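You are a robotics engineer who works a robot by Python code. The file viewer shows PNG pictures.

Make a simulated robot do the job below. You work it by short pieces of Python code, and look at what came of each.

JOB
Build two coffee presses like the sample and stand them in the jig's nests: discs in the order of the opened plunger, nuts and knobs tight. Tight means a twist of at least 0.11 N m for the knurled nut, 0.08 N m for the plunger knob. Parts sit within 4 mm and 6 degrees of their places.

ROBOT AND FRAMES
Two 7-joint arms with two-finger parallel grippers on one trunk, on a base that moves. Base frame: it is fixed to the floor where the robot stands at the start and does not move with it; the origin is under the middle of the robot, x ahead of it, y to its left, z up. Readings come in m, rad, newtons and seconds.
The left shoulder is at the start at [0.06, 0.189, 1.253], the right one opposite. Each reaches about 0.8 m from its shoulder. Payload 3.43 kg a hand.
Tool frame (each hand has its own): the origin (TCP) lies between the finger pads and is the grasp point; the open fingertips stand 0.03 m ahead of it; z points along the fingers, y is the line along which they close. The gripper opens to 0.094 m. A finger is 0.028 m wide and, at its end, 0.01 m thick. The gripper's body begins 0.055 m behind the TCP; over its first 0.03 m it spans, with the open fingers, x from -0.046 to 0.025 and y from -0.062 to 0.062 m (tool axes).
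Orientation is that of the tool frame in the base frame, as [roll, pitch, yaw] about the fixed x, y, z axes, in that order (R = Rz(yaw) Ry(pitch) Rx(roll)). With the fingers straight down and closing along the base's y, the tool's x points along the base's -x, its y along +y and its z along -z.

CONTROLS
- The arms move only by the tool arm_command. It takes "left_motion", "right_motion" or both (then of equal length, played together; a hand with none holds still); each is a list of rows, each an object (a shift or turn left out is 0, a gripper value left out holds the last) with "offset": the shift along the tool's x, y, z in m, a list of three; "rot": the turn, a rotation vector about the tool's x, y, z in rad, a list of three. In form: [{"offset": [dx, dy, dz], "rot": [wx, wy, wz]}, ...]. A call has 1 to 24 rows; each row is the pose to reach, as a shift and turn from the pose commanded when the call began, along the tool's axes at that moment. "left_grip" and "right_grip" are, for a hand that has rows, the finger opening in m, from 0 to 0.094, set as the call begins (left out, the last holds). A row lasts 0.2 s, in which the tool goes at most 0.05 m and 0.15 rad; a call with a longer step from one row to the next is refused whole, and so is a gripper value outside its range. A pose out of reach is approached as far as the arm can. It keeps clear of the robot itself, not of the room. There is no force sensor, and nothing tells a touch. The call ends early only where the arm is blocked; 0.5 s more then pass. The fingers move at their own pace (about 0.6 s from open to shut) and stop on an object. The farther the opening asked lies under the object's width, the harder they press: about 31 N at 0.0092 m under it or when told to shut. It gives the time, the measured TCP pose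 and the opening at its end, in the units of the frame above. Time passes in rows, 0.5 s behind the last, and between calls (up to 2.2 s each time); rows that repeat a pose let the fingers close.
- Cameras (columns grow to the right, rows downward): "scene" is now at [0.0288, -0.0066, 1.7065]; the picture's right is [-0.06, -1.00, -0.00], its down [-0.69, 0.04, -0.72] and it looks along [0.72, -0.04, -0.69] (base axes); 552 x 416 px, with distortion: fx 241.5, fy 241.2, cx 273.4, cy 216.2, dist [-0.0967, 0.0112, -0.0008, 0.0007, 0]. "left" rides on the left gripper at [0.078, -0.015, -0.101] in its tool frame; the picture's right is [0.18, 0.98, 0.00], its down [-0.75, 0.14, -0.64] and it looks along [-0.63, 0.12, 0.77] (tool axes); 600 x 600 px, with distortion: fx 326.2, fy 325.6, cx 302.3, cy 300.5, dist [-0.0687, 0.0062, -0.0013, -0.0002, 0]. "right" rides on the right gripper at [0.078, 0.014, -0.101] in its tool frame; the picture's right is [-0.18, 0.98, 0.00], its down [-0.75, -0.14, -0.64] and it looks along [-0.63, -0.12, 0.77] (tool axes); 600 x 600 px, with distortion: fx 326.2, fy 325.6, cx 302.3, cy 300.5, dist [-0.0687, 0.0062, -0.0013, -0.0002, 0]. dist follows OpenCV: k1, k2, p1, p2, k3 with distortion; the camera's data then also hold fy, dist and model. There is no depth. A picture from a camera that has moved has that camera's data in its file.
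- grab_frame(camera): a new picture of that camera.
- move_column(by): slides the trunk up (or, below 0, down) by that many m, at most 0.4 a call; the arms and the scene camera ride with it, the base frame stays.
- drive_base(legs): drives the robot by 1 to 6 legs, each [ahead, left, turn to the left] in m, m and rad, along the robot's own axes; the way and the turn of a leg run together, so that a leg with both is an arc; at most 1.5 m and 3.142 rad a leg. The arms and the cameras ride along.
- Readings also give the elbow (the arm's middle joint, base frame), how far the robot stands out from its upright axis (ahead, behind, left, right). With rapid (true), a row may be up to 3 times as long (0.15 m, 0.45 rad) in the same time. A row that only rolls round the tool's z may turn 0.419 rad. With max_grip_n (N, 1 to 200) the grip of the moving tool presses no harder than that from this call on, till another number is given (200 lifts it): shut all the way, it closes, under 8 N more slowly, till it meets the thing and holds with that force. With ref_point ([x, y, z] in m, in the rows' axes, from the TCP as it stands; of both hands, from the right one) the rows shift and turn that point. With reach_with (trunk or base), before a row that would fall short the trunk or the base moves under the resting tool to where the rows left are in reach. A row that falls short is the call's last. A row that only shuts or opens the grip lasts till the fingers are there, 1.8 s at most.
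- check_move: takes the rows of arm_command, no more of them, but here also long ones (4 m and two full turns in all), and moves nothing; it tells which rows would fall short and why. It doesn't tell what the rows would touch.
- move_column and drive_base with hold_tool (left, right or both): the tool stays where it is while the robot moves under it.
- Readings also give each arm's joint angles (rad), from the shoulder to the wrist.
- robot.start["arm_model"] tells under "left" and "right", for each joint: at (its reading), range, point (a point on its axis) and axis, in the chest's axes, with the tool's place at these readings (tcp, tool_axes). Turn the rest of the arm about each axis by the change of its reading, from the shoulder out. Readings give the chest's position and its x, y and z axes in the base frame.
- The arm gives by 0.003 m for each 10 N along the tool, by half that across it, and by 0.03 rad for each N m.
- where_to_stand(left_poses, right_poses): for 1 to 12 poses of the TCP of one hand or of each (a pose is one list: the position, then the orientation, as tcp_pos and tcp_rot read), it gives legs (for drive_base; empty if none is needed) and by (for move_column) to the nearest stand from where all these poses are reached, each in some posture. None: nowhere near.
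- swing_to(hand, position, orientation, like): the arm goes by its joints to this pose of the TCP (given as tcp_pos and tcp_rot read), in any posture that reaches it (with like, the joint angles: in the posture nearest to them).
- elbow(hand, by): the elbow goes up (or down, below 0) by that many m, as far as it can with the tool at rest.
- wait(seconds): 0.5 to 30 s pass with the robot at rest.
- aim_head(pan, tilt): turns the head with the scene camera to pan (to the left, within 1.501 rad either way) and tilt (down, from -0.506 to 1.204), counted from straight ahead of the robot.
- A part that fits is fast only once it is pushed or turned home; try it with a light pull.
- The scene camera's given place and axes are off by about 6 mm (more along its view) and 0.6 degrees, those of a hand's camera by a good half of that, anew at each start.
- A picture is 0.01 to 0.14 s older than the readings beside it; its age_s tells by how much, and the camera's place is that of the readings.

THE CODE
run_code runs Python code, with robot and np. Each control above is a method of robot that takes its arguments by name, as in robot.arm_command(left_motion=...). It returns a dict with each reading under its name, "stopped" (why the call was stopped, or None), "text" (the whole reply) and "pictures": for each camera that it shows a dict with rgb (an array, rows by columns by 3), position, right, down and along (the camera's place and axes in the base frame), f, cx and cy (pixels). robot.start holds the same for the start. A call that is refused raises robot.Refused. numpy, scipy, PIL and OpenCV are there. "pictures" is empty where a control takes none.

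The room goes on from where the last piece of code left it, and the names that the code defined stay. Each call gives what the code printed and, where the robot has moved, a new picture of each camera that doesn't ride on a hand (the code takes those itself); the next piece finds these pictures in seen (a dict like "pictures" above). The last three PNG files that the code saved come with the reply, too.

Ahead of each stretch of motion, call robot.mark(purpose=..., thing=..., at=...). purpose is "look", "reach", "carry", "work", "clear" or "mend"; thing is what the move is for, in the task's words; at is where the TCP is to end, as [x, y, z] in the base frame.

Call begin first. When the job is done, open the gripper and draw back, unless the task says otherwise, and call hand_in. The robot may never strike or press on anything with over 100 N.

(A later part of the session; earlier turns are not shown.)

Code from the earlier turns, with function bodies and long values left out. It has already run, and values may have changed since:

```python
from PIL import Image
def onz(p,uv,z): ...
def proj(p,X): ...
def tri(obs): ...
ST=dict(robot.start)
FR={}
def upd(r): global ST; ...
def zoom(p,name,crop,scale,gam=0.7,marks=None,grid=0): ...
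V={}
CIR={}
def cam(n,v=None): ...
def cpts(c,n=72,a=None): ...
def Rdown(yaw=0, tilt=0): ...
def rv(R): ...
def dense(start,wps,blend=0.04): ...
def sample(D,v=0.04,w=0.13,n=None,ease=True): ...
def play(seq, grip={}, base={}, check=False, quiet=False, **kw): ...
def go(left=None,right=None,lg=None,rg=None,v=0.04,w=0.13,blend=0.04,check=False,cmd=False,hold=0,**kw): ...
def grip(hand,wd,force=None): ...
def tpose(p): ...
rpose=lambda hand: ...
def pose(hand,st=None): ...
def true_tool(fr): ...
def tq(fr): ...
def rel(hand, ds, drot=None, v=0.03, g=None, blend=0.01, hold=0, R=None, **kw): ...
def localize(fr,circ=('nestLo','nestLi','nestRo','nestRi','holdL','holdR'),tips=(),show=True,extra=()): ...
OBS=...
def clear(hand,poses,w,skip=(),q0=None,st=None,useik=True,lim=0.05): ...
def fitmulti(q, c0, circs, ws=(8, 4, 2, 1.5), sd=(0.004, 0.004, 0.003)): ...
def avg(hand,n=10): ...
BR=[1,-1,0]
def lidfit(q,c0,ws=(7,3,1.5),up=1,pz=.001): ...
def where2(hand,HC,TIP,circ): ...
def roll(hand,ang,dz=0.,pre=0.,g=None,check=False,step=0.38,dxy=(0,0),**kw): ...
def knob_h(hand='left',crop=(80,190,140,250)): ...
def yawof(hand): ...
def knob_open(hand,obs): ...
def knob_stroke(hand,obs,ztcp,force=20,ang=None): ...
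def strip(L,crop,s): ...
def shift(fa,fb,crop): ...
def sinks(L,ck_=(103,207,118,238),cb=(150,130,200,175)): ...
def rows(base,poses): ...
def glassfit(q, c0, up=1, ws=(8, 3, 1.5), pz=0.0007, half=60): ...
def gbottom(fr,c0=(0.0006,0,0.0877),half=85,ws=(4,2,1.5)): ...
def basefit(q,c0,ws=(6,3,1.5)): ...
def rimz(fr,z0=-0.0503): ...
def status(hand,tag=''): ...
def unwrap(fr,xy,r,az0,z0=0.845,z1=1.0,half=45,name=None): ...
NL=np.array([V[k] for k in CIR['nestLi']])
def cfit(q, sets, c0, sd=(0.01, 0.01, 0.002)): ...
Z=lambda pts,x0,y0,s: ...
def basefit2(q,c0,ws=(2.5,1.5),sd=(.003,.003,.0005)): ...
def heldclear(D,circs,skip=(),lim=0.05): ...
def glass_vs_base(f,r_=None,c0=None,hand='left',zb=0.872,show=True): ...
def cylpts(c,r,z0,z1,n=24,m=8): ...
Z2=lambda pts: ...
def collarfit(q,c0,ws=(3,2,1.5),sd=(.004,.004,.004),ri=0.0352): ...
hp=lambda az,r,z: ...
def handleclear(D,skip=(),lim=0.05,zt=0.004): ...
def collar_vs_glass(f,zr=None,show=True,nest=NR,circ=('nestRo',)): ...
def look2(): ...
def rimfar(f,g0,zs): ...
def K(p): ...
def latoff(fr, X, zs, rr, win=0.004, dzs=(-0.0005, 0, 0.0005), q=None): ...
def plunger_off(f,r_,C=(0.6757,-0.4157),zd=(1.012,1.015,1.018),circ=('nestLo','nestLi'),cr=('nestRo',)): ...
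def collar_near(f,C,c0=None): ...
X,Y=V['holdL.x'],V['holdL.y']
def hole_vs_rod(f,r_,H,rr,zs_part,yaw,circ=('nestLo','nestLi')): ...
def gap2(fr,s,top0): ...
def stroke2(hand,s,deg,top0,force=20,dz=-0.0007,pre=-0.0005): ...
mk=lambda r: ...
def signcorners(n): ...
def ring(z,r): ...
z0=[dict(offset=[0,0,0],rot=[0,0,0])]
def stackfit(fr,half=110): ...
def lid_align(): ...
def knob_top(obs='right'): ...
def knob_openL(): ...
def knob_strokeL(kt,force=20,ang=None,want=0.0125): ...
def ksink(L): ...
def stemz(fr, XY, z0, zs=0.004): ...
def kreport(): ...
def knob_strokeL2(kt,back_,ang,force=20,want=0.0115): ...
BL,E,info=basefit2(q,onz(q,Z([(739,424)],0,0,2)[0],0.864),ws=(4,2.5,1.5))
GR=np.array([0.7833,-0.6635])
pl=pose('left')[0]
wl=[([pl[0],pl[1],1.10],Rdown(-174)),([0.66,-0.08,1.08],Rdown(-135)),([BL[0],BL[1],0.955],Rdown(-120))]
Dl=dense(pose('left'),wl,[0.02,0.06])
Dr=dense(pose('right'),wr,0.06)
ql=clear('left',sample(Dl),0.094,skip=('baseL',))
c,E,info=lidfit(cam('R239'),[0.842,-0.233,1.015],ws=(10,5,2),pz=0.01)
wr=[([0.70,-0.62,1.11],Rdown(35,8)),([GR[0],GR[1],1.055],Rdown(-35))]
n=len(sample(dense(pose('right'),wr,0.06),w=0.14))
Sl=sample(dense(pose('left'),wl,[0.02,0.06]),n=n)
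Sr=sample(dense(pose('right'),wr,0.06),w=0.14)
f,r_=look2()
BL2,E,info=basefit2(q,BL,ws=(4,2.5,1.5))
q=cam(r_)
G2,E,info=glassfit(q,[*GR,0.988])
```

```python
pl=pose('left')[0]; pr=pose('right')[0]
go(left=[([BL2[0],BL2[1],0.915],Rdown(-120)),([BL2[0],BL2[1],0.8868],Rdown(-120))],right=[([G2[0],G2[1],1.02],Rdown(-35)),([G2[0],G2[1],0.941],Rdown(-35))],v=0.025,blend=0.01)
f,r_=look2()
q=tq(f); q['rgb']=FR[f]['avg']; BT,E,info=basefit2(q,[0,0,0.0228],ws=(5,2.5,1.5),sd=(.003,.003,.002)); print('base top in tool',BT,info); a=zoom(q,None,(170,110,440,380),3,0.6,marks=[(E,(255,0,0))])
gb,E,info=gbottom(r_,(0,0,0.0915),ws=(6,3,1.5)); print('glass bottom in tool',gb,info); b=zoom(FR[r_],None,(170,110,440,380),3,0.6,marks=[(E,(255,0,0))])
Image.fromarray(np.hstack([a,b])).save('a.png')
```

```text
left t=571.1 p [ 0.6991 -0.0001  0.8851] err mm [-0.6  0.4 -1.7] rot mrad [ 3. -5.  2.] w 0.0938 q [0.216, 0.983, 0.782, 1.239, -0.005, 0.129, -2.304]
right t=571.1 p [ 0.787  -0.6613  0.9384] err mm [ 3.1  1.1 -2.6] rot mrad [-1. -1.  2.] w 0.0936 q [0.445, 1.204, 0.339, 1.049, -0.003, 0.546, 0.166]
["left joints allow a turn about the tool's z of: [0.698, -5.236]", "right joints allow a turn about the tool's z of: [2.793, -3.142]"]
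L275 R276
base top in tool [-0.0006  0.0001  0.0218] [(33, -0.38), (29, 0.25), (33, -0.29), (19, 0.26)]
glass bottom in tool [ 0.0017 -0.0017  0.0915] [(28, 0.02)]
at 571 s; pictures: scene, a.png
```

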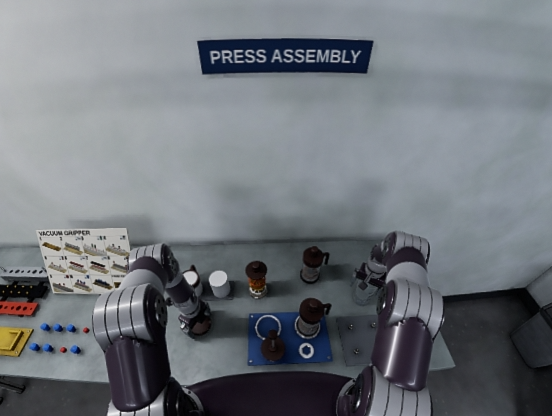

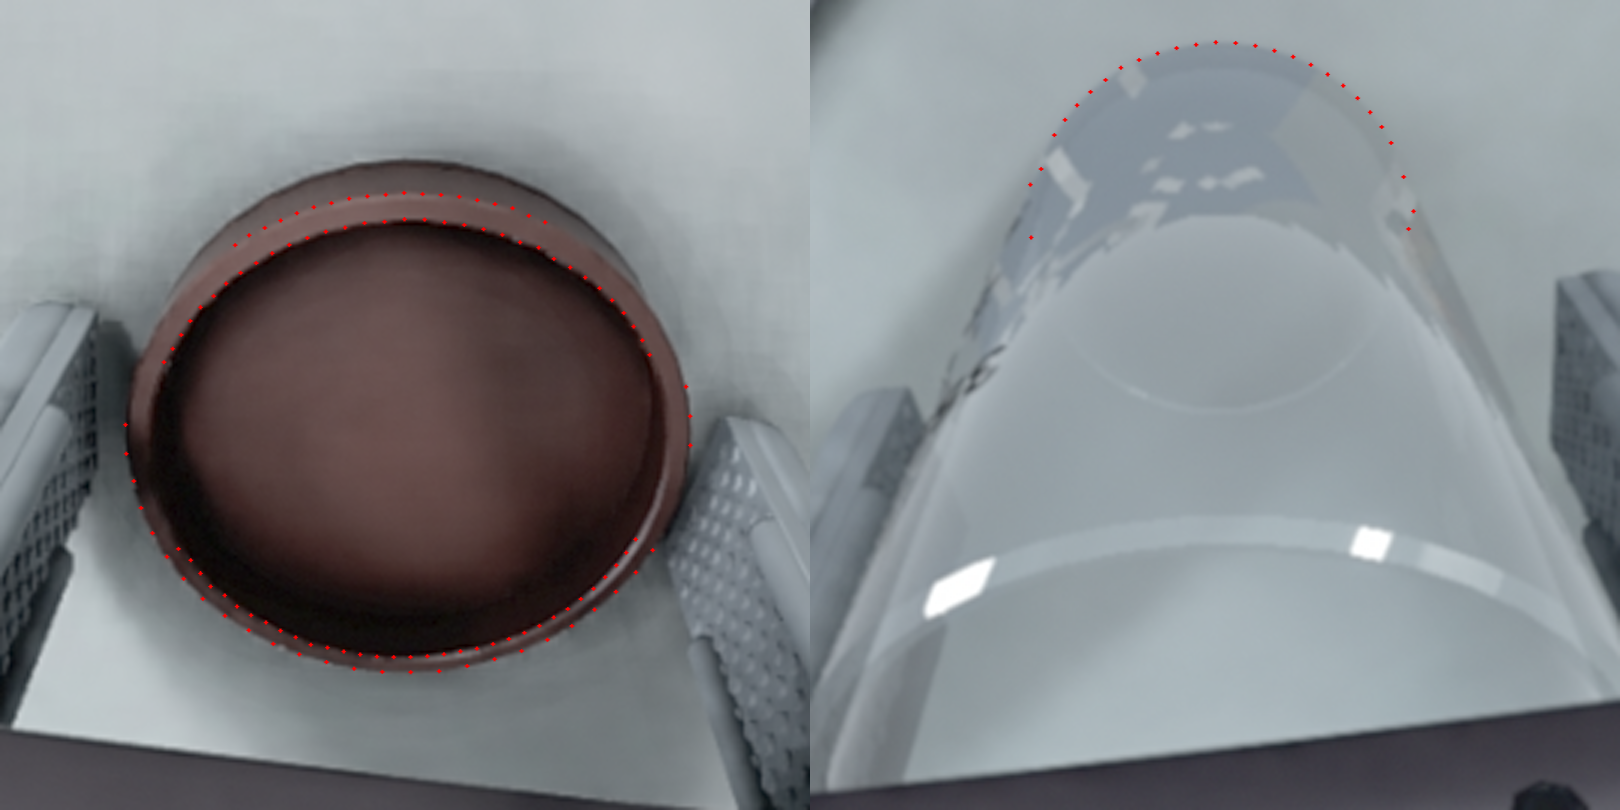

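```python
r=upd(robot.arm_command(left_motion=z0,right_motion=z0,left_grip=0.0,right_grip=0.0,max_grip_n=20)); print(ST['left_gripper_width'],ST['right_gripper_width'],r['stopped'])
f,r_=look2()
q=tq(f); q['rgb']=FR[f]['avg']; BT,E,info=basefit2(q,BT,ws=(3,2,1.5),sd=(.003,.003,.002)); print('base top in tool',BT,info)
zt=true_tool(r_)[0][2]; print(zt,rpose('right')[0])
q=tq(r_); q['rgb']=FR[r_]['avg']
print(fitmulti(q,[0.002,0,0.089],[(0,.038,'near',75,0,None,1.0),(-0.138,.038,'near',50,0,None,1.0),(-0.138,.0355,'near',50,0,None,1.0)],ws=(8,4,2,1.5),sd=(.003,.003,.003))[::2])
pl=pose('left')[0]
wl=[([pl[0],pl[1]-0.003,0.97],Rdown(-123)),([0.692,-0.13,1.03],Rdown(-158)),([NL[0]+0.004,NL[1]+0.002,1.01],Rdown(-192)),([NL[0]+0.002,NL[1],0.95],Rdown(-192))]
Sl=sample(dense(pose('left'),wl,[0.04,0.05,0.03])); print(len(Sl)); clear('left',Sl,0.083,skip=('baseL',)); heldclear(Sl,[(0.022,0.036,0.0414)],skip=('baseL',))
```

```text
0.083 0.078 None
L277 R278
base top in tool [-0.0002 -0.0002  0.0219] [(32, -0.47), (32, 0.11), (33, -0.32), (17, 0.25)]
0.9370821613466974 [ 0.7868 -0.6599  0.9391]
(array([ 0.0026, -0.0001,  0.0874]), [(27, 0.1), (29, -0.54), (24, 0.27)])
14
{'rodL': (0.027, 'body', 13), 'opened': (0.035, 'cam', 13), 'pressR': (0.042, 'body', 13), 'lidL': (0.035, 'finger', 13)} ik err 0.0000
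 q min [-0.53  0.54  0.61  1.3  -0.01  0.14 -2.82] max [ 0.21  0.91  0.78  1.63 -0.    0.29 -2.3 ] end [-0.53  0.88  0.61  1.42 -0.    0.23 -2.82]
held {'rodL': (0.049, 13), 'stackL': (0.039, 13), 'lidL': (0.012, 13)}
at 572 s; pictures: scene
```

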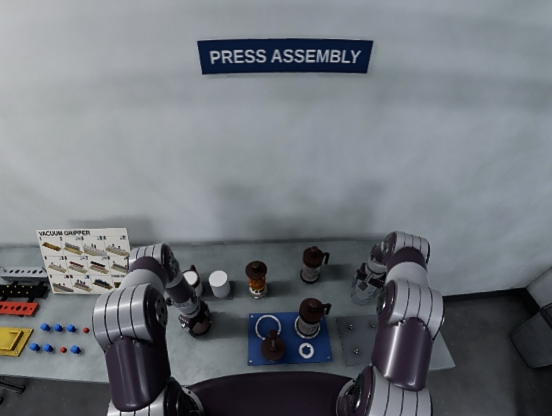

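```python
GB2=np.array([0.0026,-0.0001,0.0874])
robot.mark(purpose='carry',thing='second base into the left nest',at=[NL[0],NL[1],0.8945])
go(left=wl,blend=[0.04,0.05,0.03])
f=avg('left',5); FR[f]['rgb']=FR[f]['avg'].round().astype(np.uint8)
def ringfit(f,N,half=80):
    q=cam(f); return fitmulti(q,[N[0],N[1],0.8642],[(0,0.0426,'near',half,1,[1,0,0],20)],ws=(5,3,1.5),sd=(.003,.003,.0001))
pt,Rt=localize(f,circ=('nestLi','nestRo')); c,E,info=ringfit(f,NL); print(pt,rv(Rt@Rdown(-192).T),'ring',c,info,'base bottom',pt+Rt@[0,0,0.0358])
zoom(FR[f],'a.png',(0,0,600,420),2.2,0.7,marks=[(E,(255,0,0)),proj(cam(f),cpts('nestLo',36))])
```

```text
left t=575.4 p [ 0.6779 -0.2668  0.9518] err mm [-2.2 -0.7  1.8] rot mrad [ 1. -3. -5.] w 0.083 q [-0.529, 0.812, 0.731, 1.346, -0.009, 0.248, -2.819]
["left joints allow a turn about the tool's z of: [0.175, -5.76]"]
L279 loc: screws 2 [-0.  -0.1  0.1  0.1] edges [29] corr [ 0.6 -1.6 -2.2  3.5  2.2  2. ]
[ 0.6809 -0.2677  0.9522] [-0.0023 -0.0066 -0.0051] ring [ 0.6782 -0.2661  0.8642] [(30, -0.03)] base bottom [ 0.6811 -0.2678  0.9164]
at 575 s; pictures: scene, a.png
```

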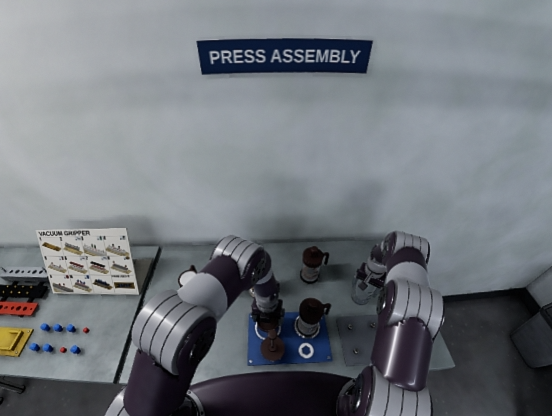

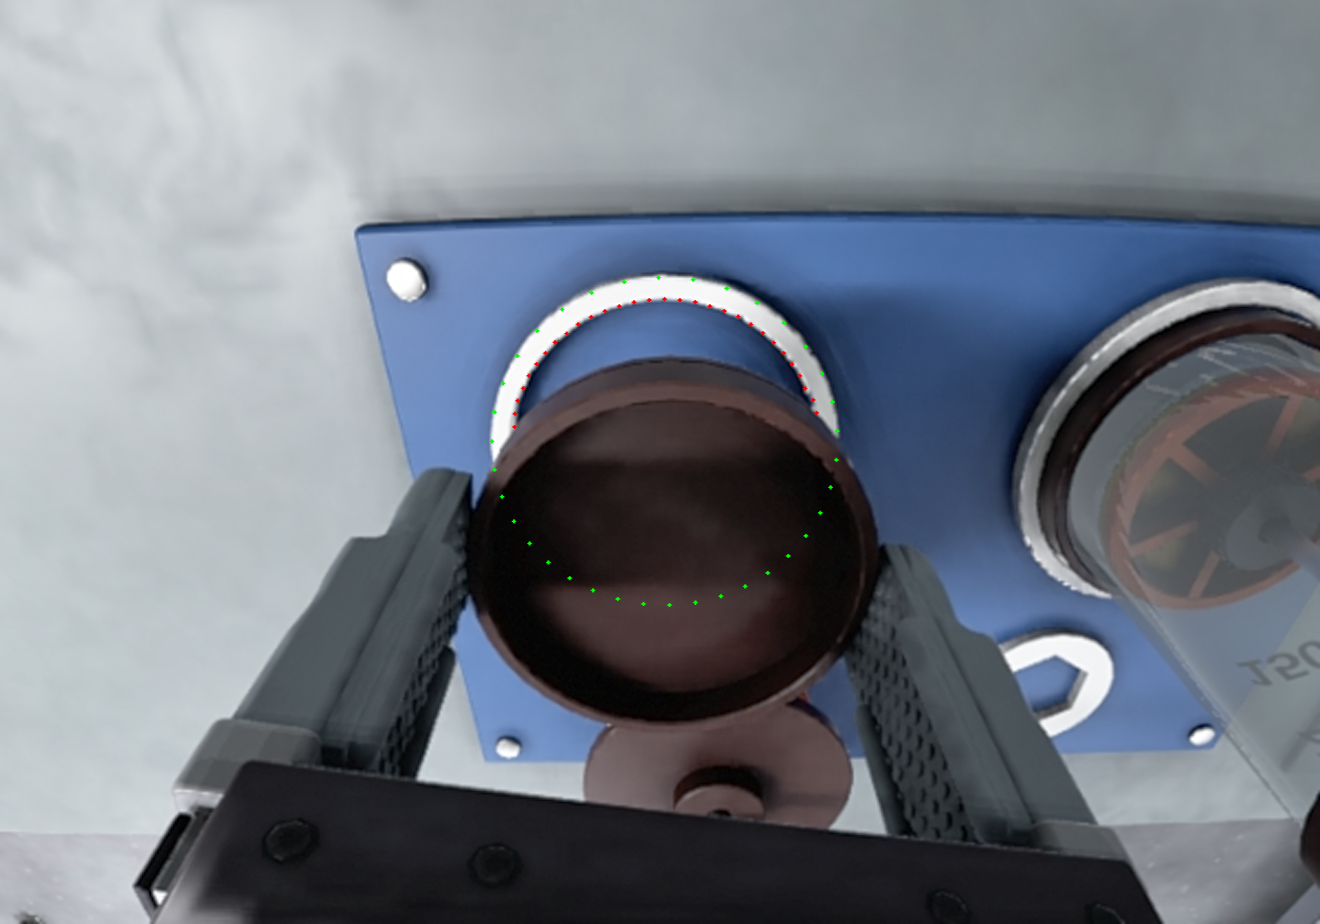

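```python
rel('left',[[-0.0019,0.0014,-0.03],[-0.0019,0.0014,-0.0475]],drot=[0.001,0.004,0],R=Rt,v=0.02)
f=avg('left',5); FR[f]['rgb']=FR[f]['avg'].round().astype(np.uint8)
pt,Rt=localize(f,circ=('nestRo',)); q=cam(f); q['rgb']=FR[f]['avg']
c,E,info=fitmulti(q,[NL[0],NL[1],0.8642],[(0,V[CIR['nestLo'][3]]+0.0002,'near',85,-1,[1,0,0],15)],ws=(4,2,1.5),sd=(.003,.003,.0001))
print(pt,tpose(FR[f])[0],rv(Rt@Rdown(-192).T),'ring',c,info,'base bottom',pt+Rt@[0,0,0.0358])
zoom(FR[f],'a.png',(150,80,470,350),4,0.6,marks=[(E,(255,0,0)),proj(q,cpts('nestLi',36)),(proj(q,cpts([*(pt+Rt@[0,0,0.0358]),0.0414],36)),(0,255,255))])
```

```text
left t=576.5 p [ 0.6776 -0.2642  0.9031] err mm [ 1.5  1.2 -1.2] rot mrad [ 5.  3. -0.] w 0.083 q [-0.529, 0.972, 0.726, 1.234, -0.01, 0.209, -2.817]
["left joints allow a turn about the tool's z of: [0.175, -5.76]"]
L280 loc: screws 0 [] edges [] corr [0. 0. 0. 0. 0. 0.]
[ 0.6776 -0.2642  0.9031] [ 0.6776 -0.2642  0.9031] [ 0.0034  0.0004 -0.0053] ring [ 0.6766 -0.264   0.8642] [(29, -0.2)] base bottom [ 0.6776 -0.2641  0.8673]
at 576 s; pictures: scene, a.png
```

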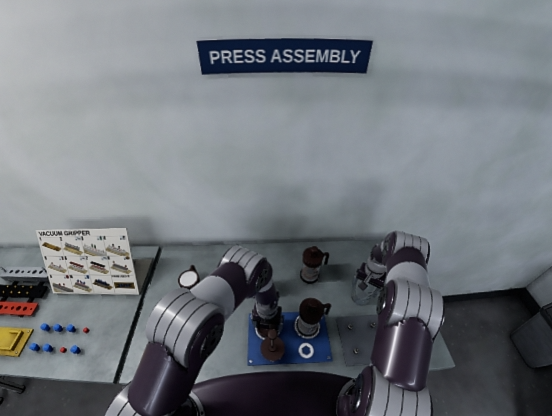

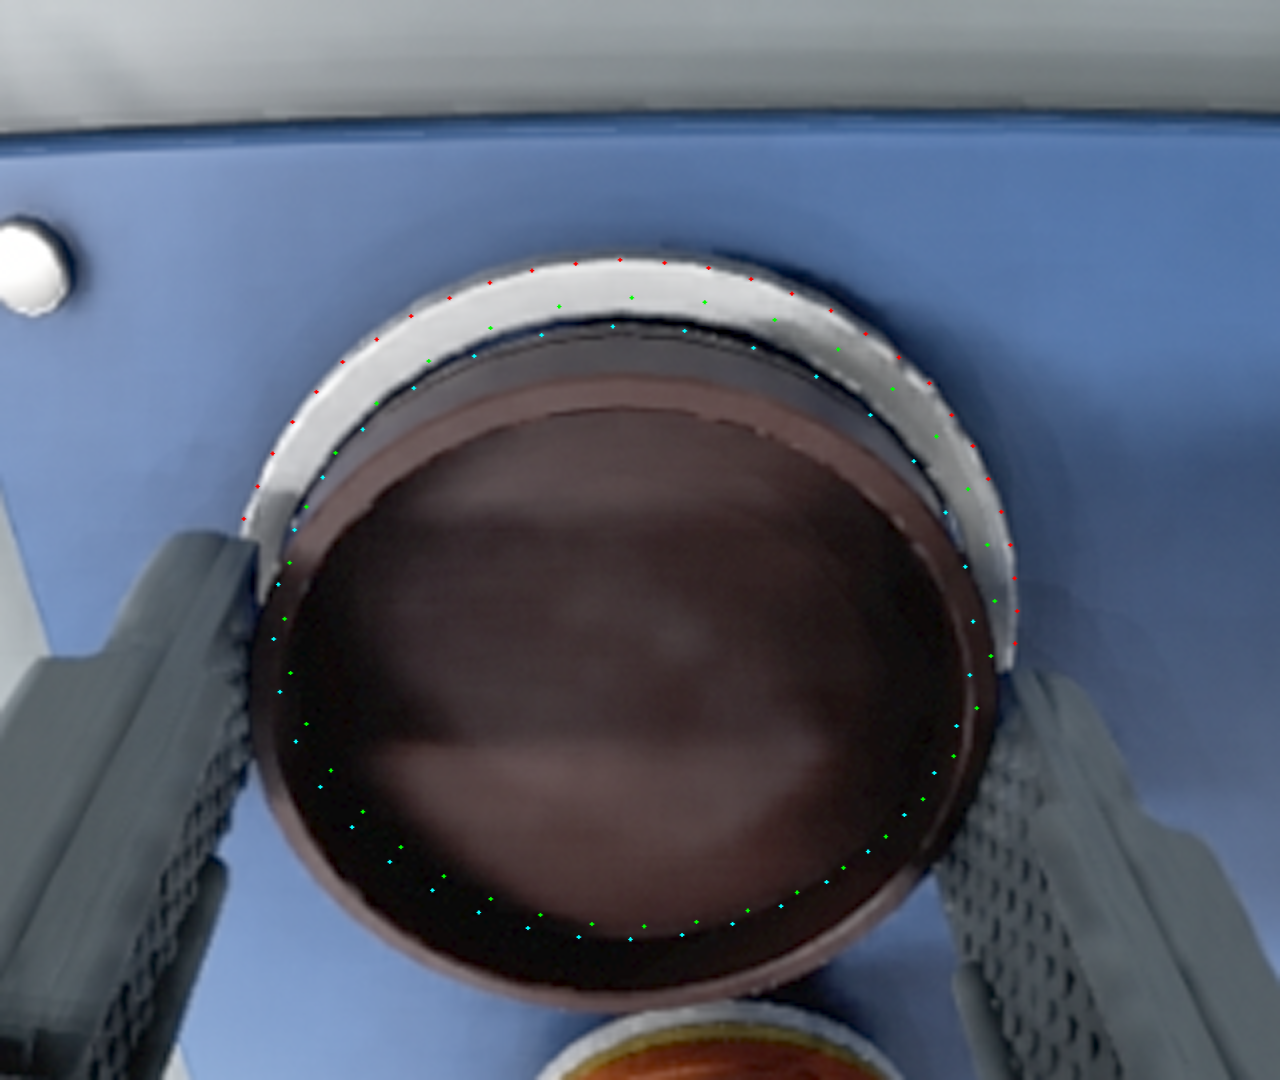

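```python
rel('left',[[-0.0006,0,-0.0008],[-0.0006,0,-0.0085]],v=0.004,blend=0.0005)
f=avg('left',5); FR[f]['rgb']=FR[f]['avg'].round().astype(np.uint8); q=cam(f); q['rgb']=FR[f]['avg']; pt,Rt=true_tool(f)
c,E,info=fitmulti(q,[0.6766,-0.2645,0.8642],[(0,V[CIR['nestLo'][3]]+0.0002,'near',85,-1,[1,0,0],15)],ws=(4,2,1.5),sd=(.003,.003,.002))
qt=tq(f); qt['rgb']=FR[f]['avg']; print(pt,rpose('left')[0],'ring',c,info,basefit2(qt,BT,ws=(3,2,1.5),sd=(.003,.003,.002))[::2])
zoom(FR[f],'a.png',(150,80,470,350),4,0.6,marks=[(E,(255,0,0))])
```

```text
left t=577.4 p [ 0.6764 -0.2648  0.895 ] err mm [-0.6 -0.6  0.4] rot mrad [-1. -1.  1.] w 0.083 q [-0.527, 0.998, 0.726, 1.216, -0.009, 0.201, -2.819]
["left joints allow a turn about the tool's z of: [0.175, -5.76]"]
[ 0.6764 -0.2648  0.895 ] [ 0.678  -0.2646  0.8963] ring [ 0.6761 -0.2652  0.8624] [(27, -0.02)] (array([-0.0009, -0.0004,  0.0224]), [(31, -0.02), (24, 0.07), (32, 0.66), (25, -0.5)])
at 577 s; pictures: scene, a.png
```

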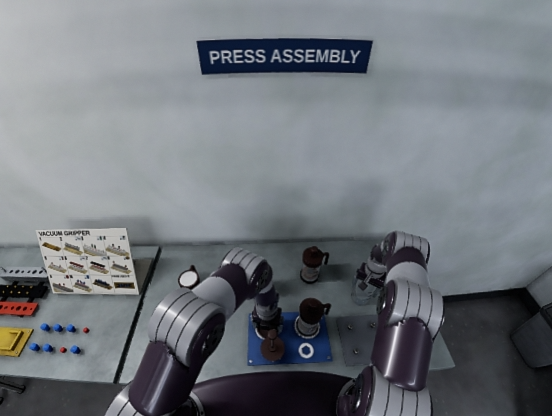

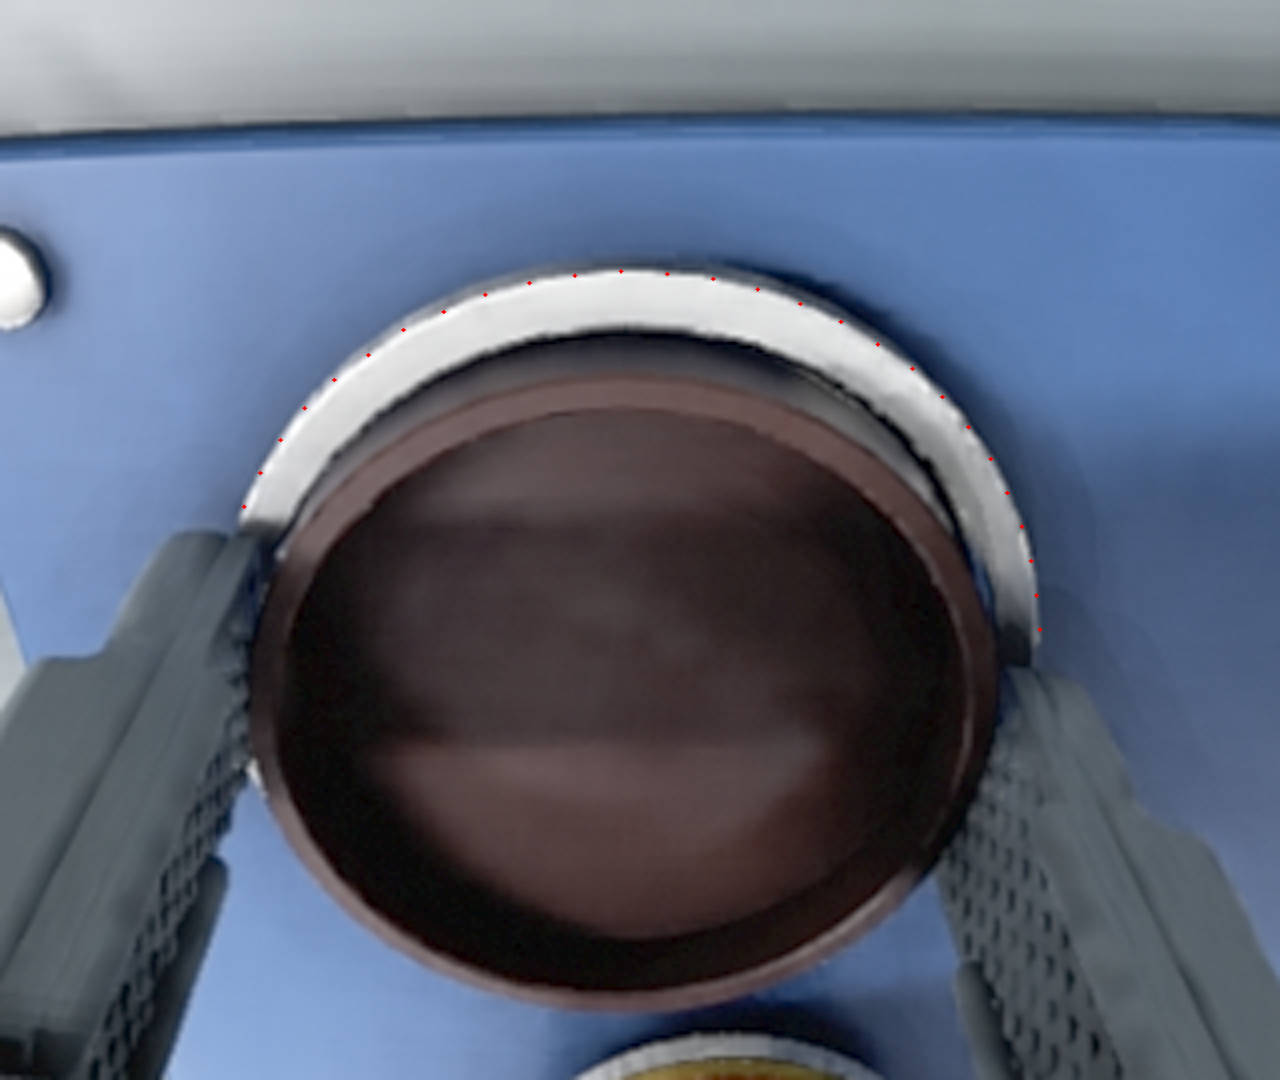

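```python
robot.mark(purpose='clear',thing='second base in the left nest',at=[NL[0],NL[1],0.895])
grip('left',0.092)
for k_ in('baseL','glassR'): OBS.pop(k_,None)
pl=pose('left')[0]; pr=pose('right')[0]; Rg=Rdown(-26); tg=np.r_[NL[:2],0.0]-Rg@np.r_[GB2[:2],0]
wl=[([pl[0]+0.001,pl[1],1.0],Rdown(-192)),([0.69,-0.14,1.08],Rdown(-150,8)),([0.69,-0.005,1.10],Rdown(-92,31))]
wr=[([pr[0]-0.003,pr[1]+0.005,1.15],Rdown(-34)),([0.71,-0.42,1.185],Rdown(-29)),([tg[0]+0.004,tg[1]-0.003,1.165],Rg),([tg[0]+0.003,tg[1],1.0],Rg)]
Sr=sample(dense(pose('right'),wr,[0.08,0.06,0.05])); n=len(Sr); Sl0=sample(dense(pose('left'),wl,[0.04,0.05])); print(n,len(Sl0))
Sl=Sl0+[Sl0[-1]]*(n-len(Sl0)) if len(Sl0)<n else sample(dense(pose('left'),wl,[0.04,0.05]),n=n)
clear('left',Sl,0.092); clear('right',Sr,0.078); heldclear(Sr,[(-0.05,0.0874,0.0405)])
print([round(float(np.linalg.norm((a[0]-b[0])[:2])),2) for a,b in zip(Sl,Sr)])
r=play({'left':Sl,'right':Sr},check=True)
```

```text
left grip -> 0.0922 p [ 0.6763 -0.2646  0.8946] None
20 18
{'rodL': (0.023, 'body', 0), 'stackL': (0.037, 'finger', 0), 'opened': (0.019, 'cam', 0), 'pressR': (0.041, 'finger', 1), 'lidL': (0.027, 'finger', 0)} ik err 0.0000
 q min [-0.53  0.41  0.58  1.27 -0.01  0.21 -2.82] max [ 0.48  0.93  0.72  1.6   0.65  0.84 -2.62] end [ 0.48  0.53  0.58  1.6   0.65  0.83 -2.63]
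{'rodL': (0.043, 'body', 19), 'pressR': (0.047, 'finger', 19)} ik err 0.0000
 q min [-0.52  0.42  0.15  1.11 -0.    0.23  0.16] max [0.44 1.16 0.32 1.99 0.   0.73 0.97] end [-0.52  0.89  0.29  1.73 -0.    0.23  0.97]
held {'rodL': (0.041, 19), 'stackL': (0.04, 19), 'pressR': (0.039, 12), 'lidL': (0.015, 19)}
[0.41, 0.41, 0.41, 0.43, 0.44, 0.44, 0.42, 0.4, 0.38, 0.36, 0.34, 0.31, 0.29, 0.27, 0.25, 0.25, 0.26, 0.26, 0.26, 0.26]
check: 20 rows every row is in reach
at 578 s; pictures: scene
```

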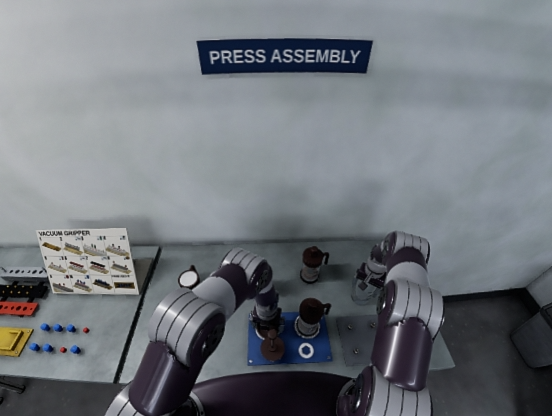

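```python
robot.mark(purpose='carry',thing='second glass into the base in the left nest',at=[tg[0],tg[1],0.950])
play({'left':Sl,'right':Sr})
f,r_=look2()
pt,Rt=localize(r_,circ=('nestLo','nestRo')); print(pt,rv(Rt@Rg.T))
q=tq(r_); q['rgb']=FR[r_]['avg']
GB2n,E,info=fitmulti(q,GB2,[(0,.038,'near',75,0,None,1.0),(-0.138,.038,'near',50,0,None,1.0),(-0.138,.0355,'near',50,0,None,1.0)],ws=(4,2,1.5),sd=(.003,.003,.001)); print(GB2n,info,'world',pt+Rt@GB2n)
zoom(FR[r_],'a.png',(0,0,600,420),2.2,0.7,marks=[(E,(255,0,0)),proj(cam(r_),cpts('nestLo',36))])
localize(f,circ=('nestLo',)); zoom(FR[f],'b.png',(150,80,480,380),3.5,0.7,marks=[proj(cam(f),cpts('nestLo',36))],grid=50)
```

```text
left t=583.1 p [ 0.6906 -0.0063  1.1001] err mm [ 0.6 -1.3  0.1] rot mrad [-2.  2. -1.] w 0.0922 q [0.473, 0.496, 0.646, 1.55, 0.646, 0.846, -2.613]
right t=583.1 p [ 0.6808 -0.2685  0.9998] err mm [-2.7 -1.4 -0.2] rot mrad [-3. -1. -2.] w 0.0779 q [-0.515, 0.723, 0.599, 1.543, -0.014, 0.278, 0.981]
["left joints allow a turn about the tool's z of: [0.349, -5.585]", "right joints allow a turn about the tool's z of: [1.92, -3.84]"]
L282 R283
R283 loc: screws 1 [-0.  0.] edges [] corr [-0.   0.   0.  -0.  -0.1 -0. ]
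[ 0.6808 -0.2685  0.9998] [-0.0032 -0.0012 -0.0018]
[ 0.0026 -0.0001  0.0873] [(29, 0.04), (26, -0.39), (25, 0.31)] world [ 0.6785 -0.2678  0.9125]
L282 loc: screws 2 [ 0.  -0.3  0.1  0.3] edges [8] corr [ 1.1 -0.1 -0.1  0.5  3.3  3.8]
at 583 s; pictures: scene, a.png, b.png
```

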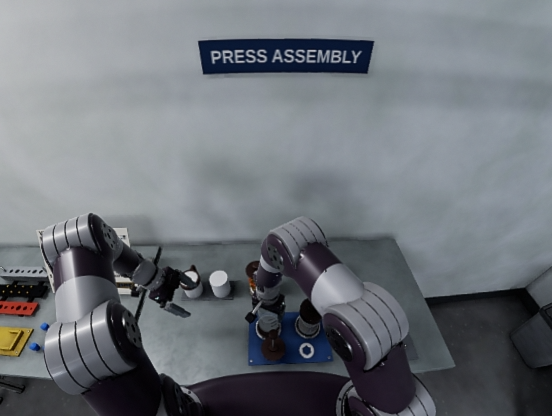

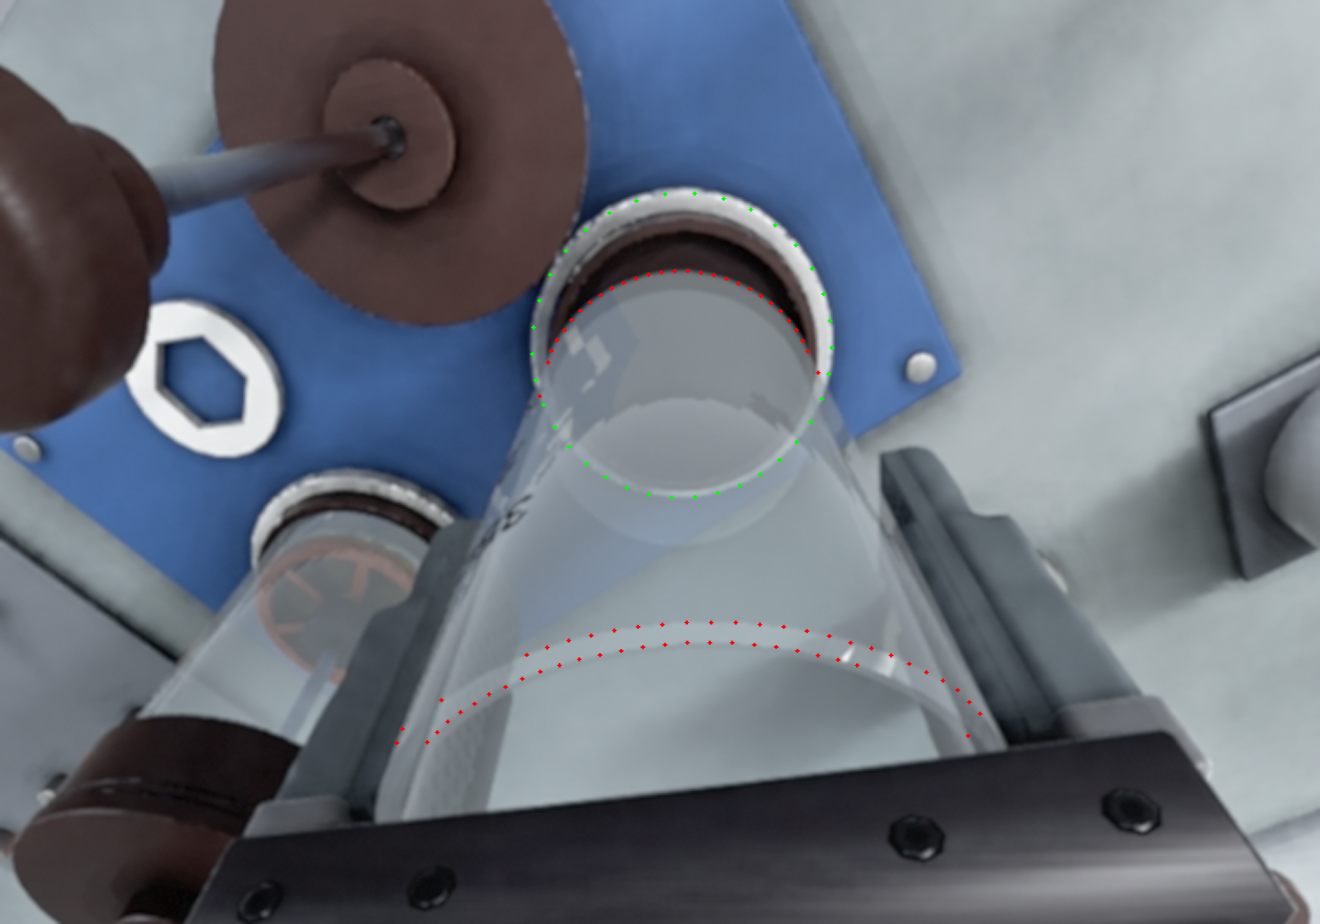

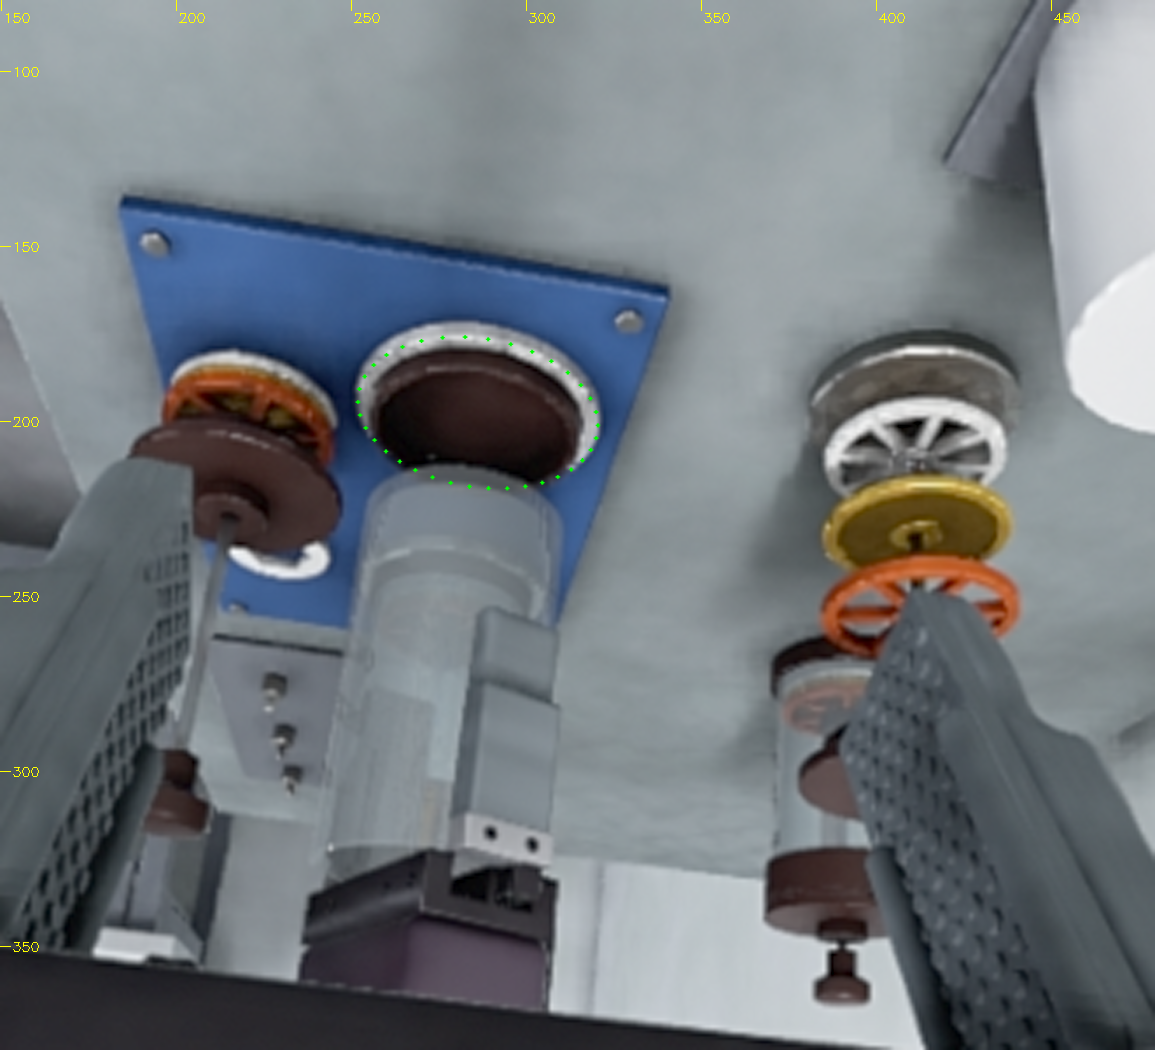

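```python
print({k:(v.shape, v.min(0).round(3).tolist(), v.max(0).round(3).tolist()) for k,v in OBS.items()})
```

```text
{'rodL': ((240, 3), [0.574, -0.294, 0.9], [0.603, -0.265, 1.043]), 'stackL': ((52, 3), [0.554, -0.313, 0.87], [0.622, -0.246, 0.88]), 'sample': ((760, 3), [0.862, -0.537, 0.85], [0.946, -0.418, 1.043]), 'opened': ((766, 3), [0.799, -0.276, 0.85], [0.885, -0.19, 1.05]), 'peg1': ((192, 3), [0.814, -0.111, 0.85], [0.888, -0.036, 0.948]), 'peg2': ((384, 3), [0.811, 0.005, 0.85], [0.93, 0.088, 0.951]), 'pressR': ((744, 3), [0.634, -0.495, 0.86], [0.718, -0.374, 1.051]), 'wall': ((2240, 3), [1.115, -0.5, 0.85], [1.115, 0.29, 1.39]), 'lidL': ((72, 3), [0.546, -0.322, 0.89], [0.63, -0.238, 0.907])}
at 583 s; pictures: none, as the robot has not moved
```

```python
f,r_=look2()
zoom(FR[f],'a.png',(0,0,600,600),1.7,0.7,grid=50); zoom(FR[r_],'b.png',(0,0,600,600),1.7,0.7,grid=50)
print(pose('right'),pose('left'))
```

```text
L284 R285
(array([ 0.6808, -0.2685,  0.9998]), array([[-0.898 ,  0.44  ,  0.0012],
       [ 0.44  ,  0.898 , -0.0031],
       [-0.0025, -0.0023, -1.    ]])) (array([ 0.6906, -0.0063,  1.1001]), array([[ 0.03  ,  0.9993, -0.0207],
       [ 0.8555, -0.0364, -0.5166],
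       [-0.517 , -0.0022, -0.856 ]]))
at 583 s; pictures: a.png, b.png
```

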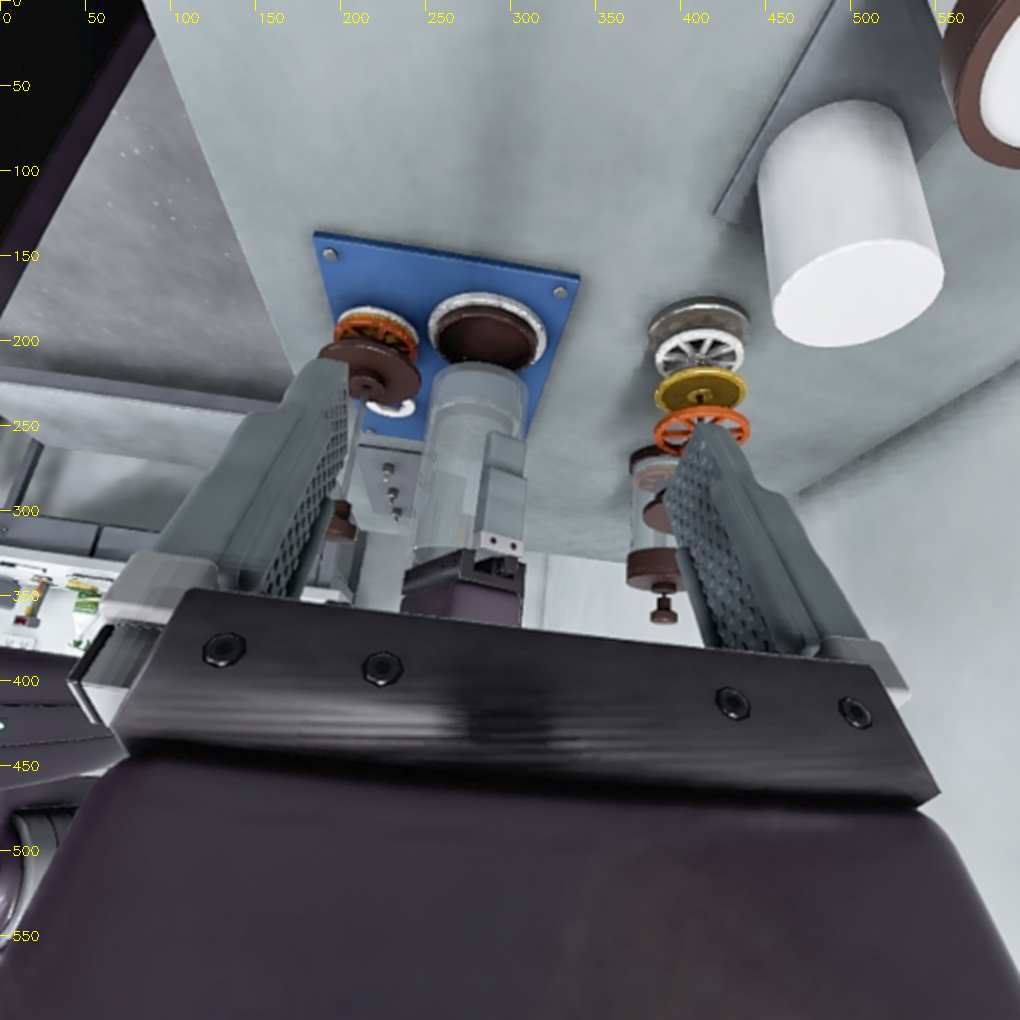

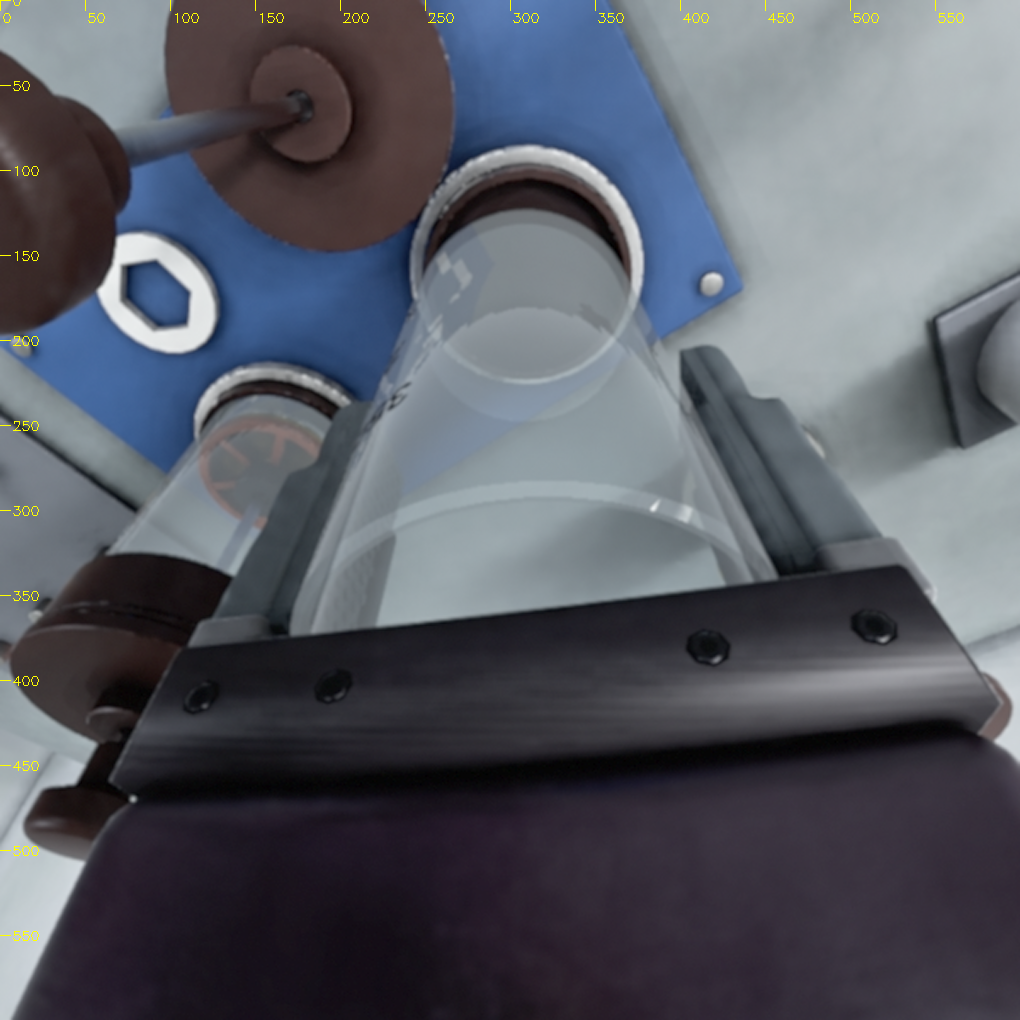

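```python
pt,Rt=localize(r_,circ=('nestLo',)); localize(f,circ=('nestLo','nestLi'))
def gvb(r_,show=True):
    q=cam(r_); q['rgb']=FR[r_]['avg']; pt,Rt=true_tool(r_)
    cb,E,info=fitmulti(q,[NL[0],NL[1],0.872],[(0,.0414,'near',70,-1,BR,.7),(0,.0383,'near',50,-1,None,2)],ws=(3,2,1.5),sd=(.002,.002,.0002))
    gb,E2,info2=gbottom(r_,GB2)
    g=pt+Rt@gb
    print('base',cb,info,'gb tool',gb,info2,'glass bottom',g,'base-glass mm',np.round((cb-g)*1e3,1))
    if show: zoom(FR[r_],'a.png',(225,70,405,200),6,0.6,marks=[(E,(255,0,0)),(E2,(0,255,255)),proj(q,cpts([cb[0],cb[1],cb[2],.0414],36))])
    return cb,g
cb,g=gvb(r_)
q=cam(f); q['rgb']=FR[f]['avg']
cb2,E,info=basefit2(q,[NL[0],NL[1],0.872]); print('left view base',cb2,info)
latoff(f,NL,(0.92,0.93,0.94),0.038)
zoom(FR[f],'b.png',(230,150,350,270),8,0.6,marks=[(E,(255,0,0))])
p0,R0=pose('right')
clear('right',[(p0+[0,0,-d],R0) for d in np.linspace(0,0.052,6)],0.094)
```

```text
R285 loc: screws 1 [-0. -0.] edges [] corr [-0. -0.  0.  0. -0. -0.]
L284 loc: screws 2 [-0.2 -0.4 -0.   0.3] edges [8, 32] corr [ 1.2  0.1 -0.4  0.5  3.7  3.2]
base [ 0.6777 -0.265   0.872 ] [(33, -0.02), (0, None)] gb tool [ 0.0026 -0.0002  0.0874] [(28, -0.02)] glass bottom [ 0.6784 -0.2678  0.9124] base-glass mm [ -0.8   2.8 -40.4]
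left view base [ 0.6776 -0.2653  0.8719] [(21, 0.21), (26, -0.13), (33, -0.37), (33, 0.24)]
L284 n [ 1. -0.] z,off,r: [[0.92, 0.65, 37.749], [0.93, -1.15, 35.839], [0.94, 3.3, 38.0]]
{'rodL': (0.033, 'cam', 5), 'stackL': (0.049, 'finger', 5), 'opened': (0.049, 'body', 3), 'pressR': (0.03, 'body', 4), 'lidL': (0.025, 'finger', 5)} ik err 0.0000
 q min [-0.51  0.73  0.58  1.46 -0.01  0.2   0.97] max [-0.51  0.9   0.59  1.55 -0.01  0.27  0.97] end [-0.51  0.9   0.58  1.46 -0.01  0.2   0.97]
at 583 s; pictures: a.png, b.png
```

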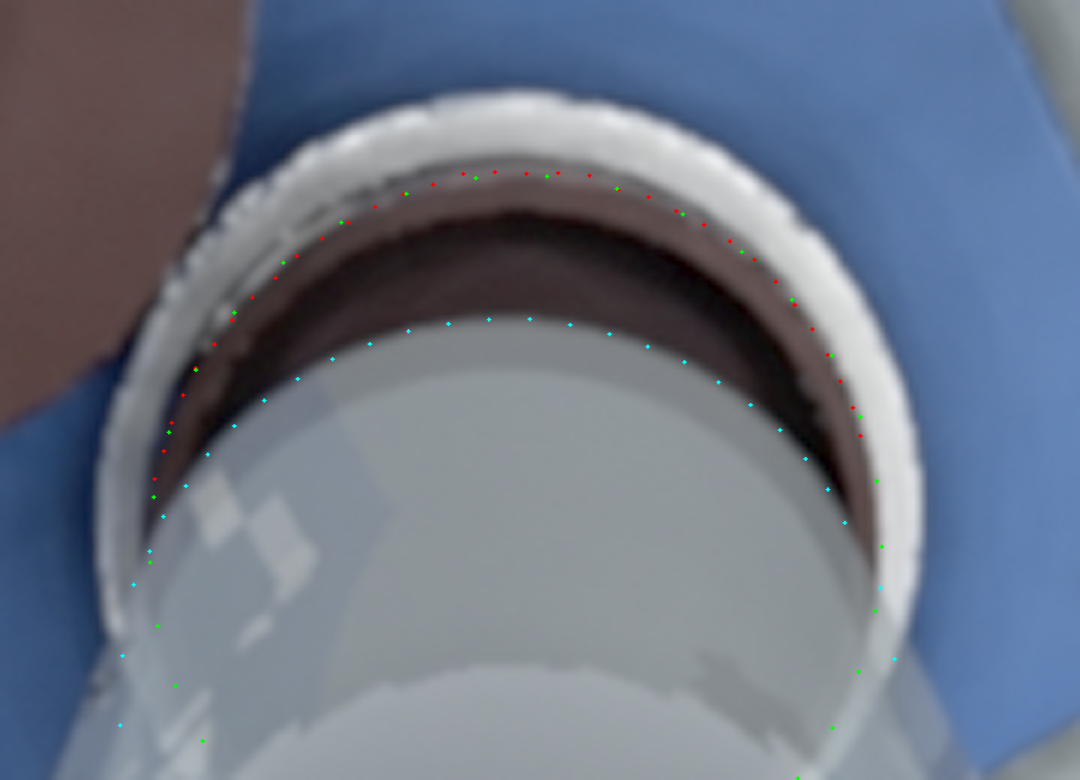

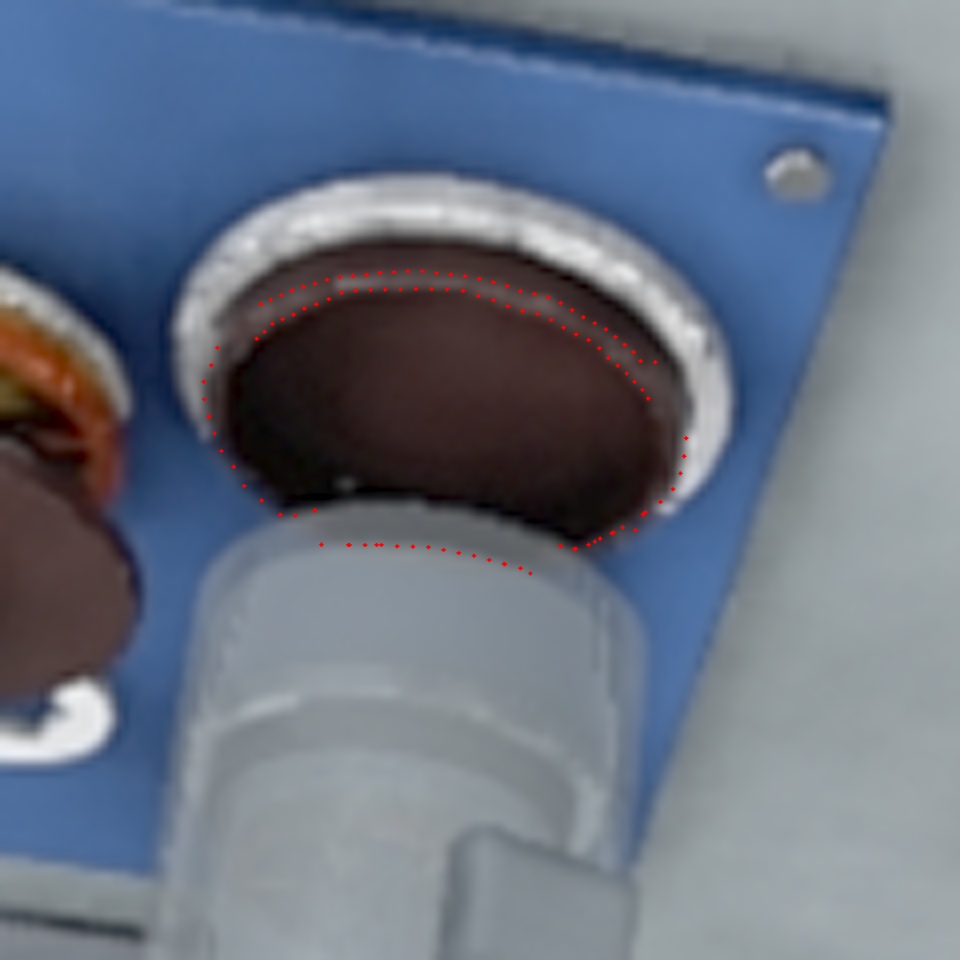

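```python
Rg=Rdown(-26)
p0,_=pose('right')
tg=p0+[-0.0007,0.0024,-0.037]
robot.mark(purpose='carry',thing='glass of the second press',at=[float(x) for x in (tg[0],tg[1],0.95)])
rel('right',[[-0.0007,0.0024,-0.037]],R=Rg,v=0.02)
f,r_=look2()
pt,Rt=localize(r_,circ=('nestLo',)); localize(f,circ=('nestLo','nestLi'))
cb,g=gvb(r_)
latoff(f,(0.6776,-0.2653),(0.88,0.885,0.89,0.90),0.038)
zoom(FR[f],'b.png',(230,150,350,270),8,0.6)
```

```text
right t=584.2 p [ 0.6802 -0.267   0.9643] err mm [ 0.1 -1.   1.5] rot mrad [-5. -1. -2.] w 0.0779 q [-0.522, 0.831, 0.611, 1.468, -0.016, 0.232, 0.99]
["right joints allow a turn about the tool's z of: [1.92, -4.014]"]
L286 R287
R287 loc: screws 1 [ 0.  -0.1] edges [] corr [ 0.1 -0.7 -0.3  1.5  0.4 -0.5]
Traceback (most recent call last):
  File "code203", line 7, in <module>
    pt,Rt=localize(r_,circ=('nestLo',)); localize(f,circ=('nestLo','nestLi'))
          ~~~~~~~~^^^^^^^^^^^^^^^^^^^^^
  File "code24", line 39, in localize
    return true_tool(fr)
  File "code20", line 12, in true_tool
    q=cam(fr); t=tcam(FR[fr]['cam']); R=q['_R']@t['_R'].T; return q['position']-R@t['position'],R
                 ~~~~^^^^^^^^^^^^^^^
  File "code17", line 20, in tcam
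    q={k:R0[k] for k in('f','fy','cx','cy','dist')}; q['position']=t+R@d[:3]; q['right'],q['down'],q['along']=R2.T; q['_R']=R2; return q
         ~~^^^
IndexError: only integers, slices (`:`), ellipsis (`...`), numpy.newaxis (`None`) and integer or boolean arrays are valid indices
at 584 s; pictures: scene
```

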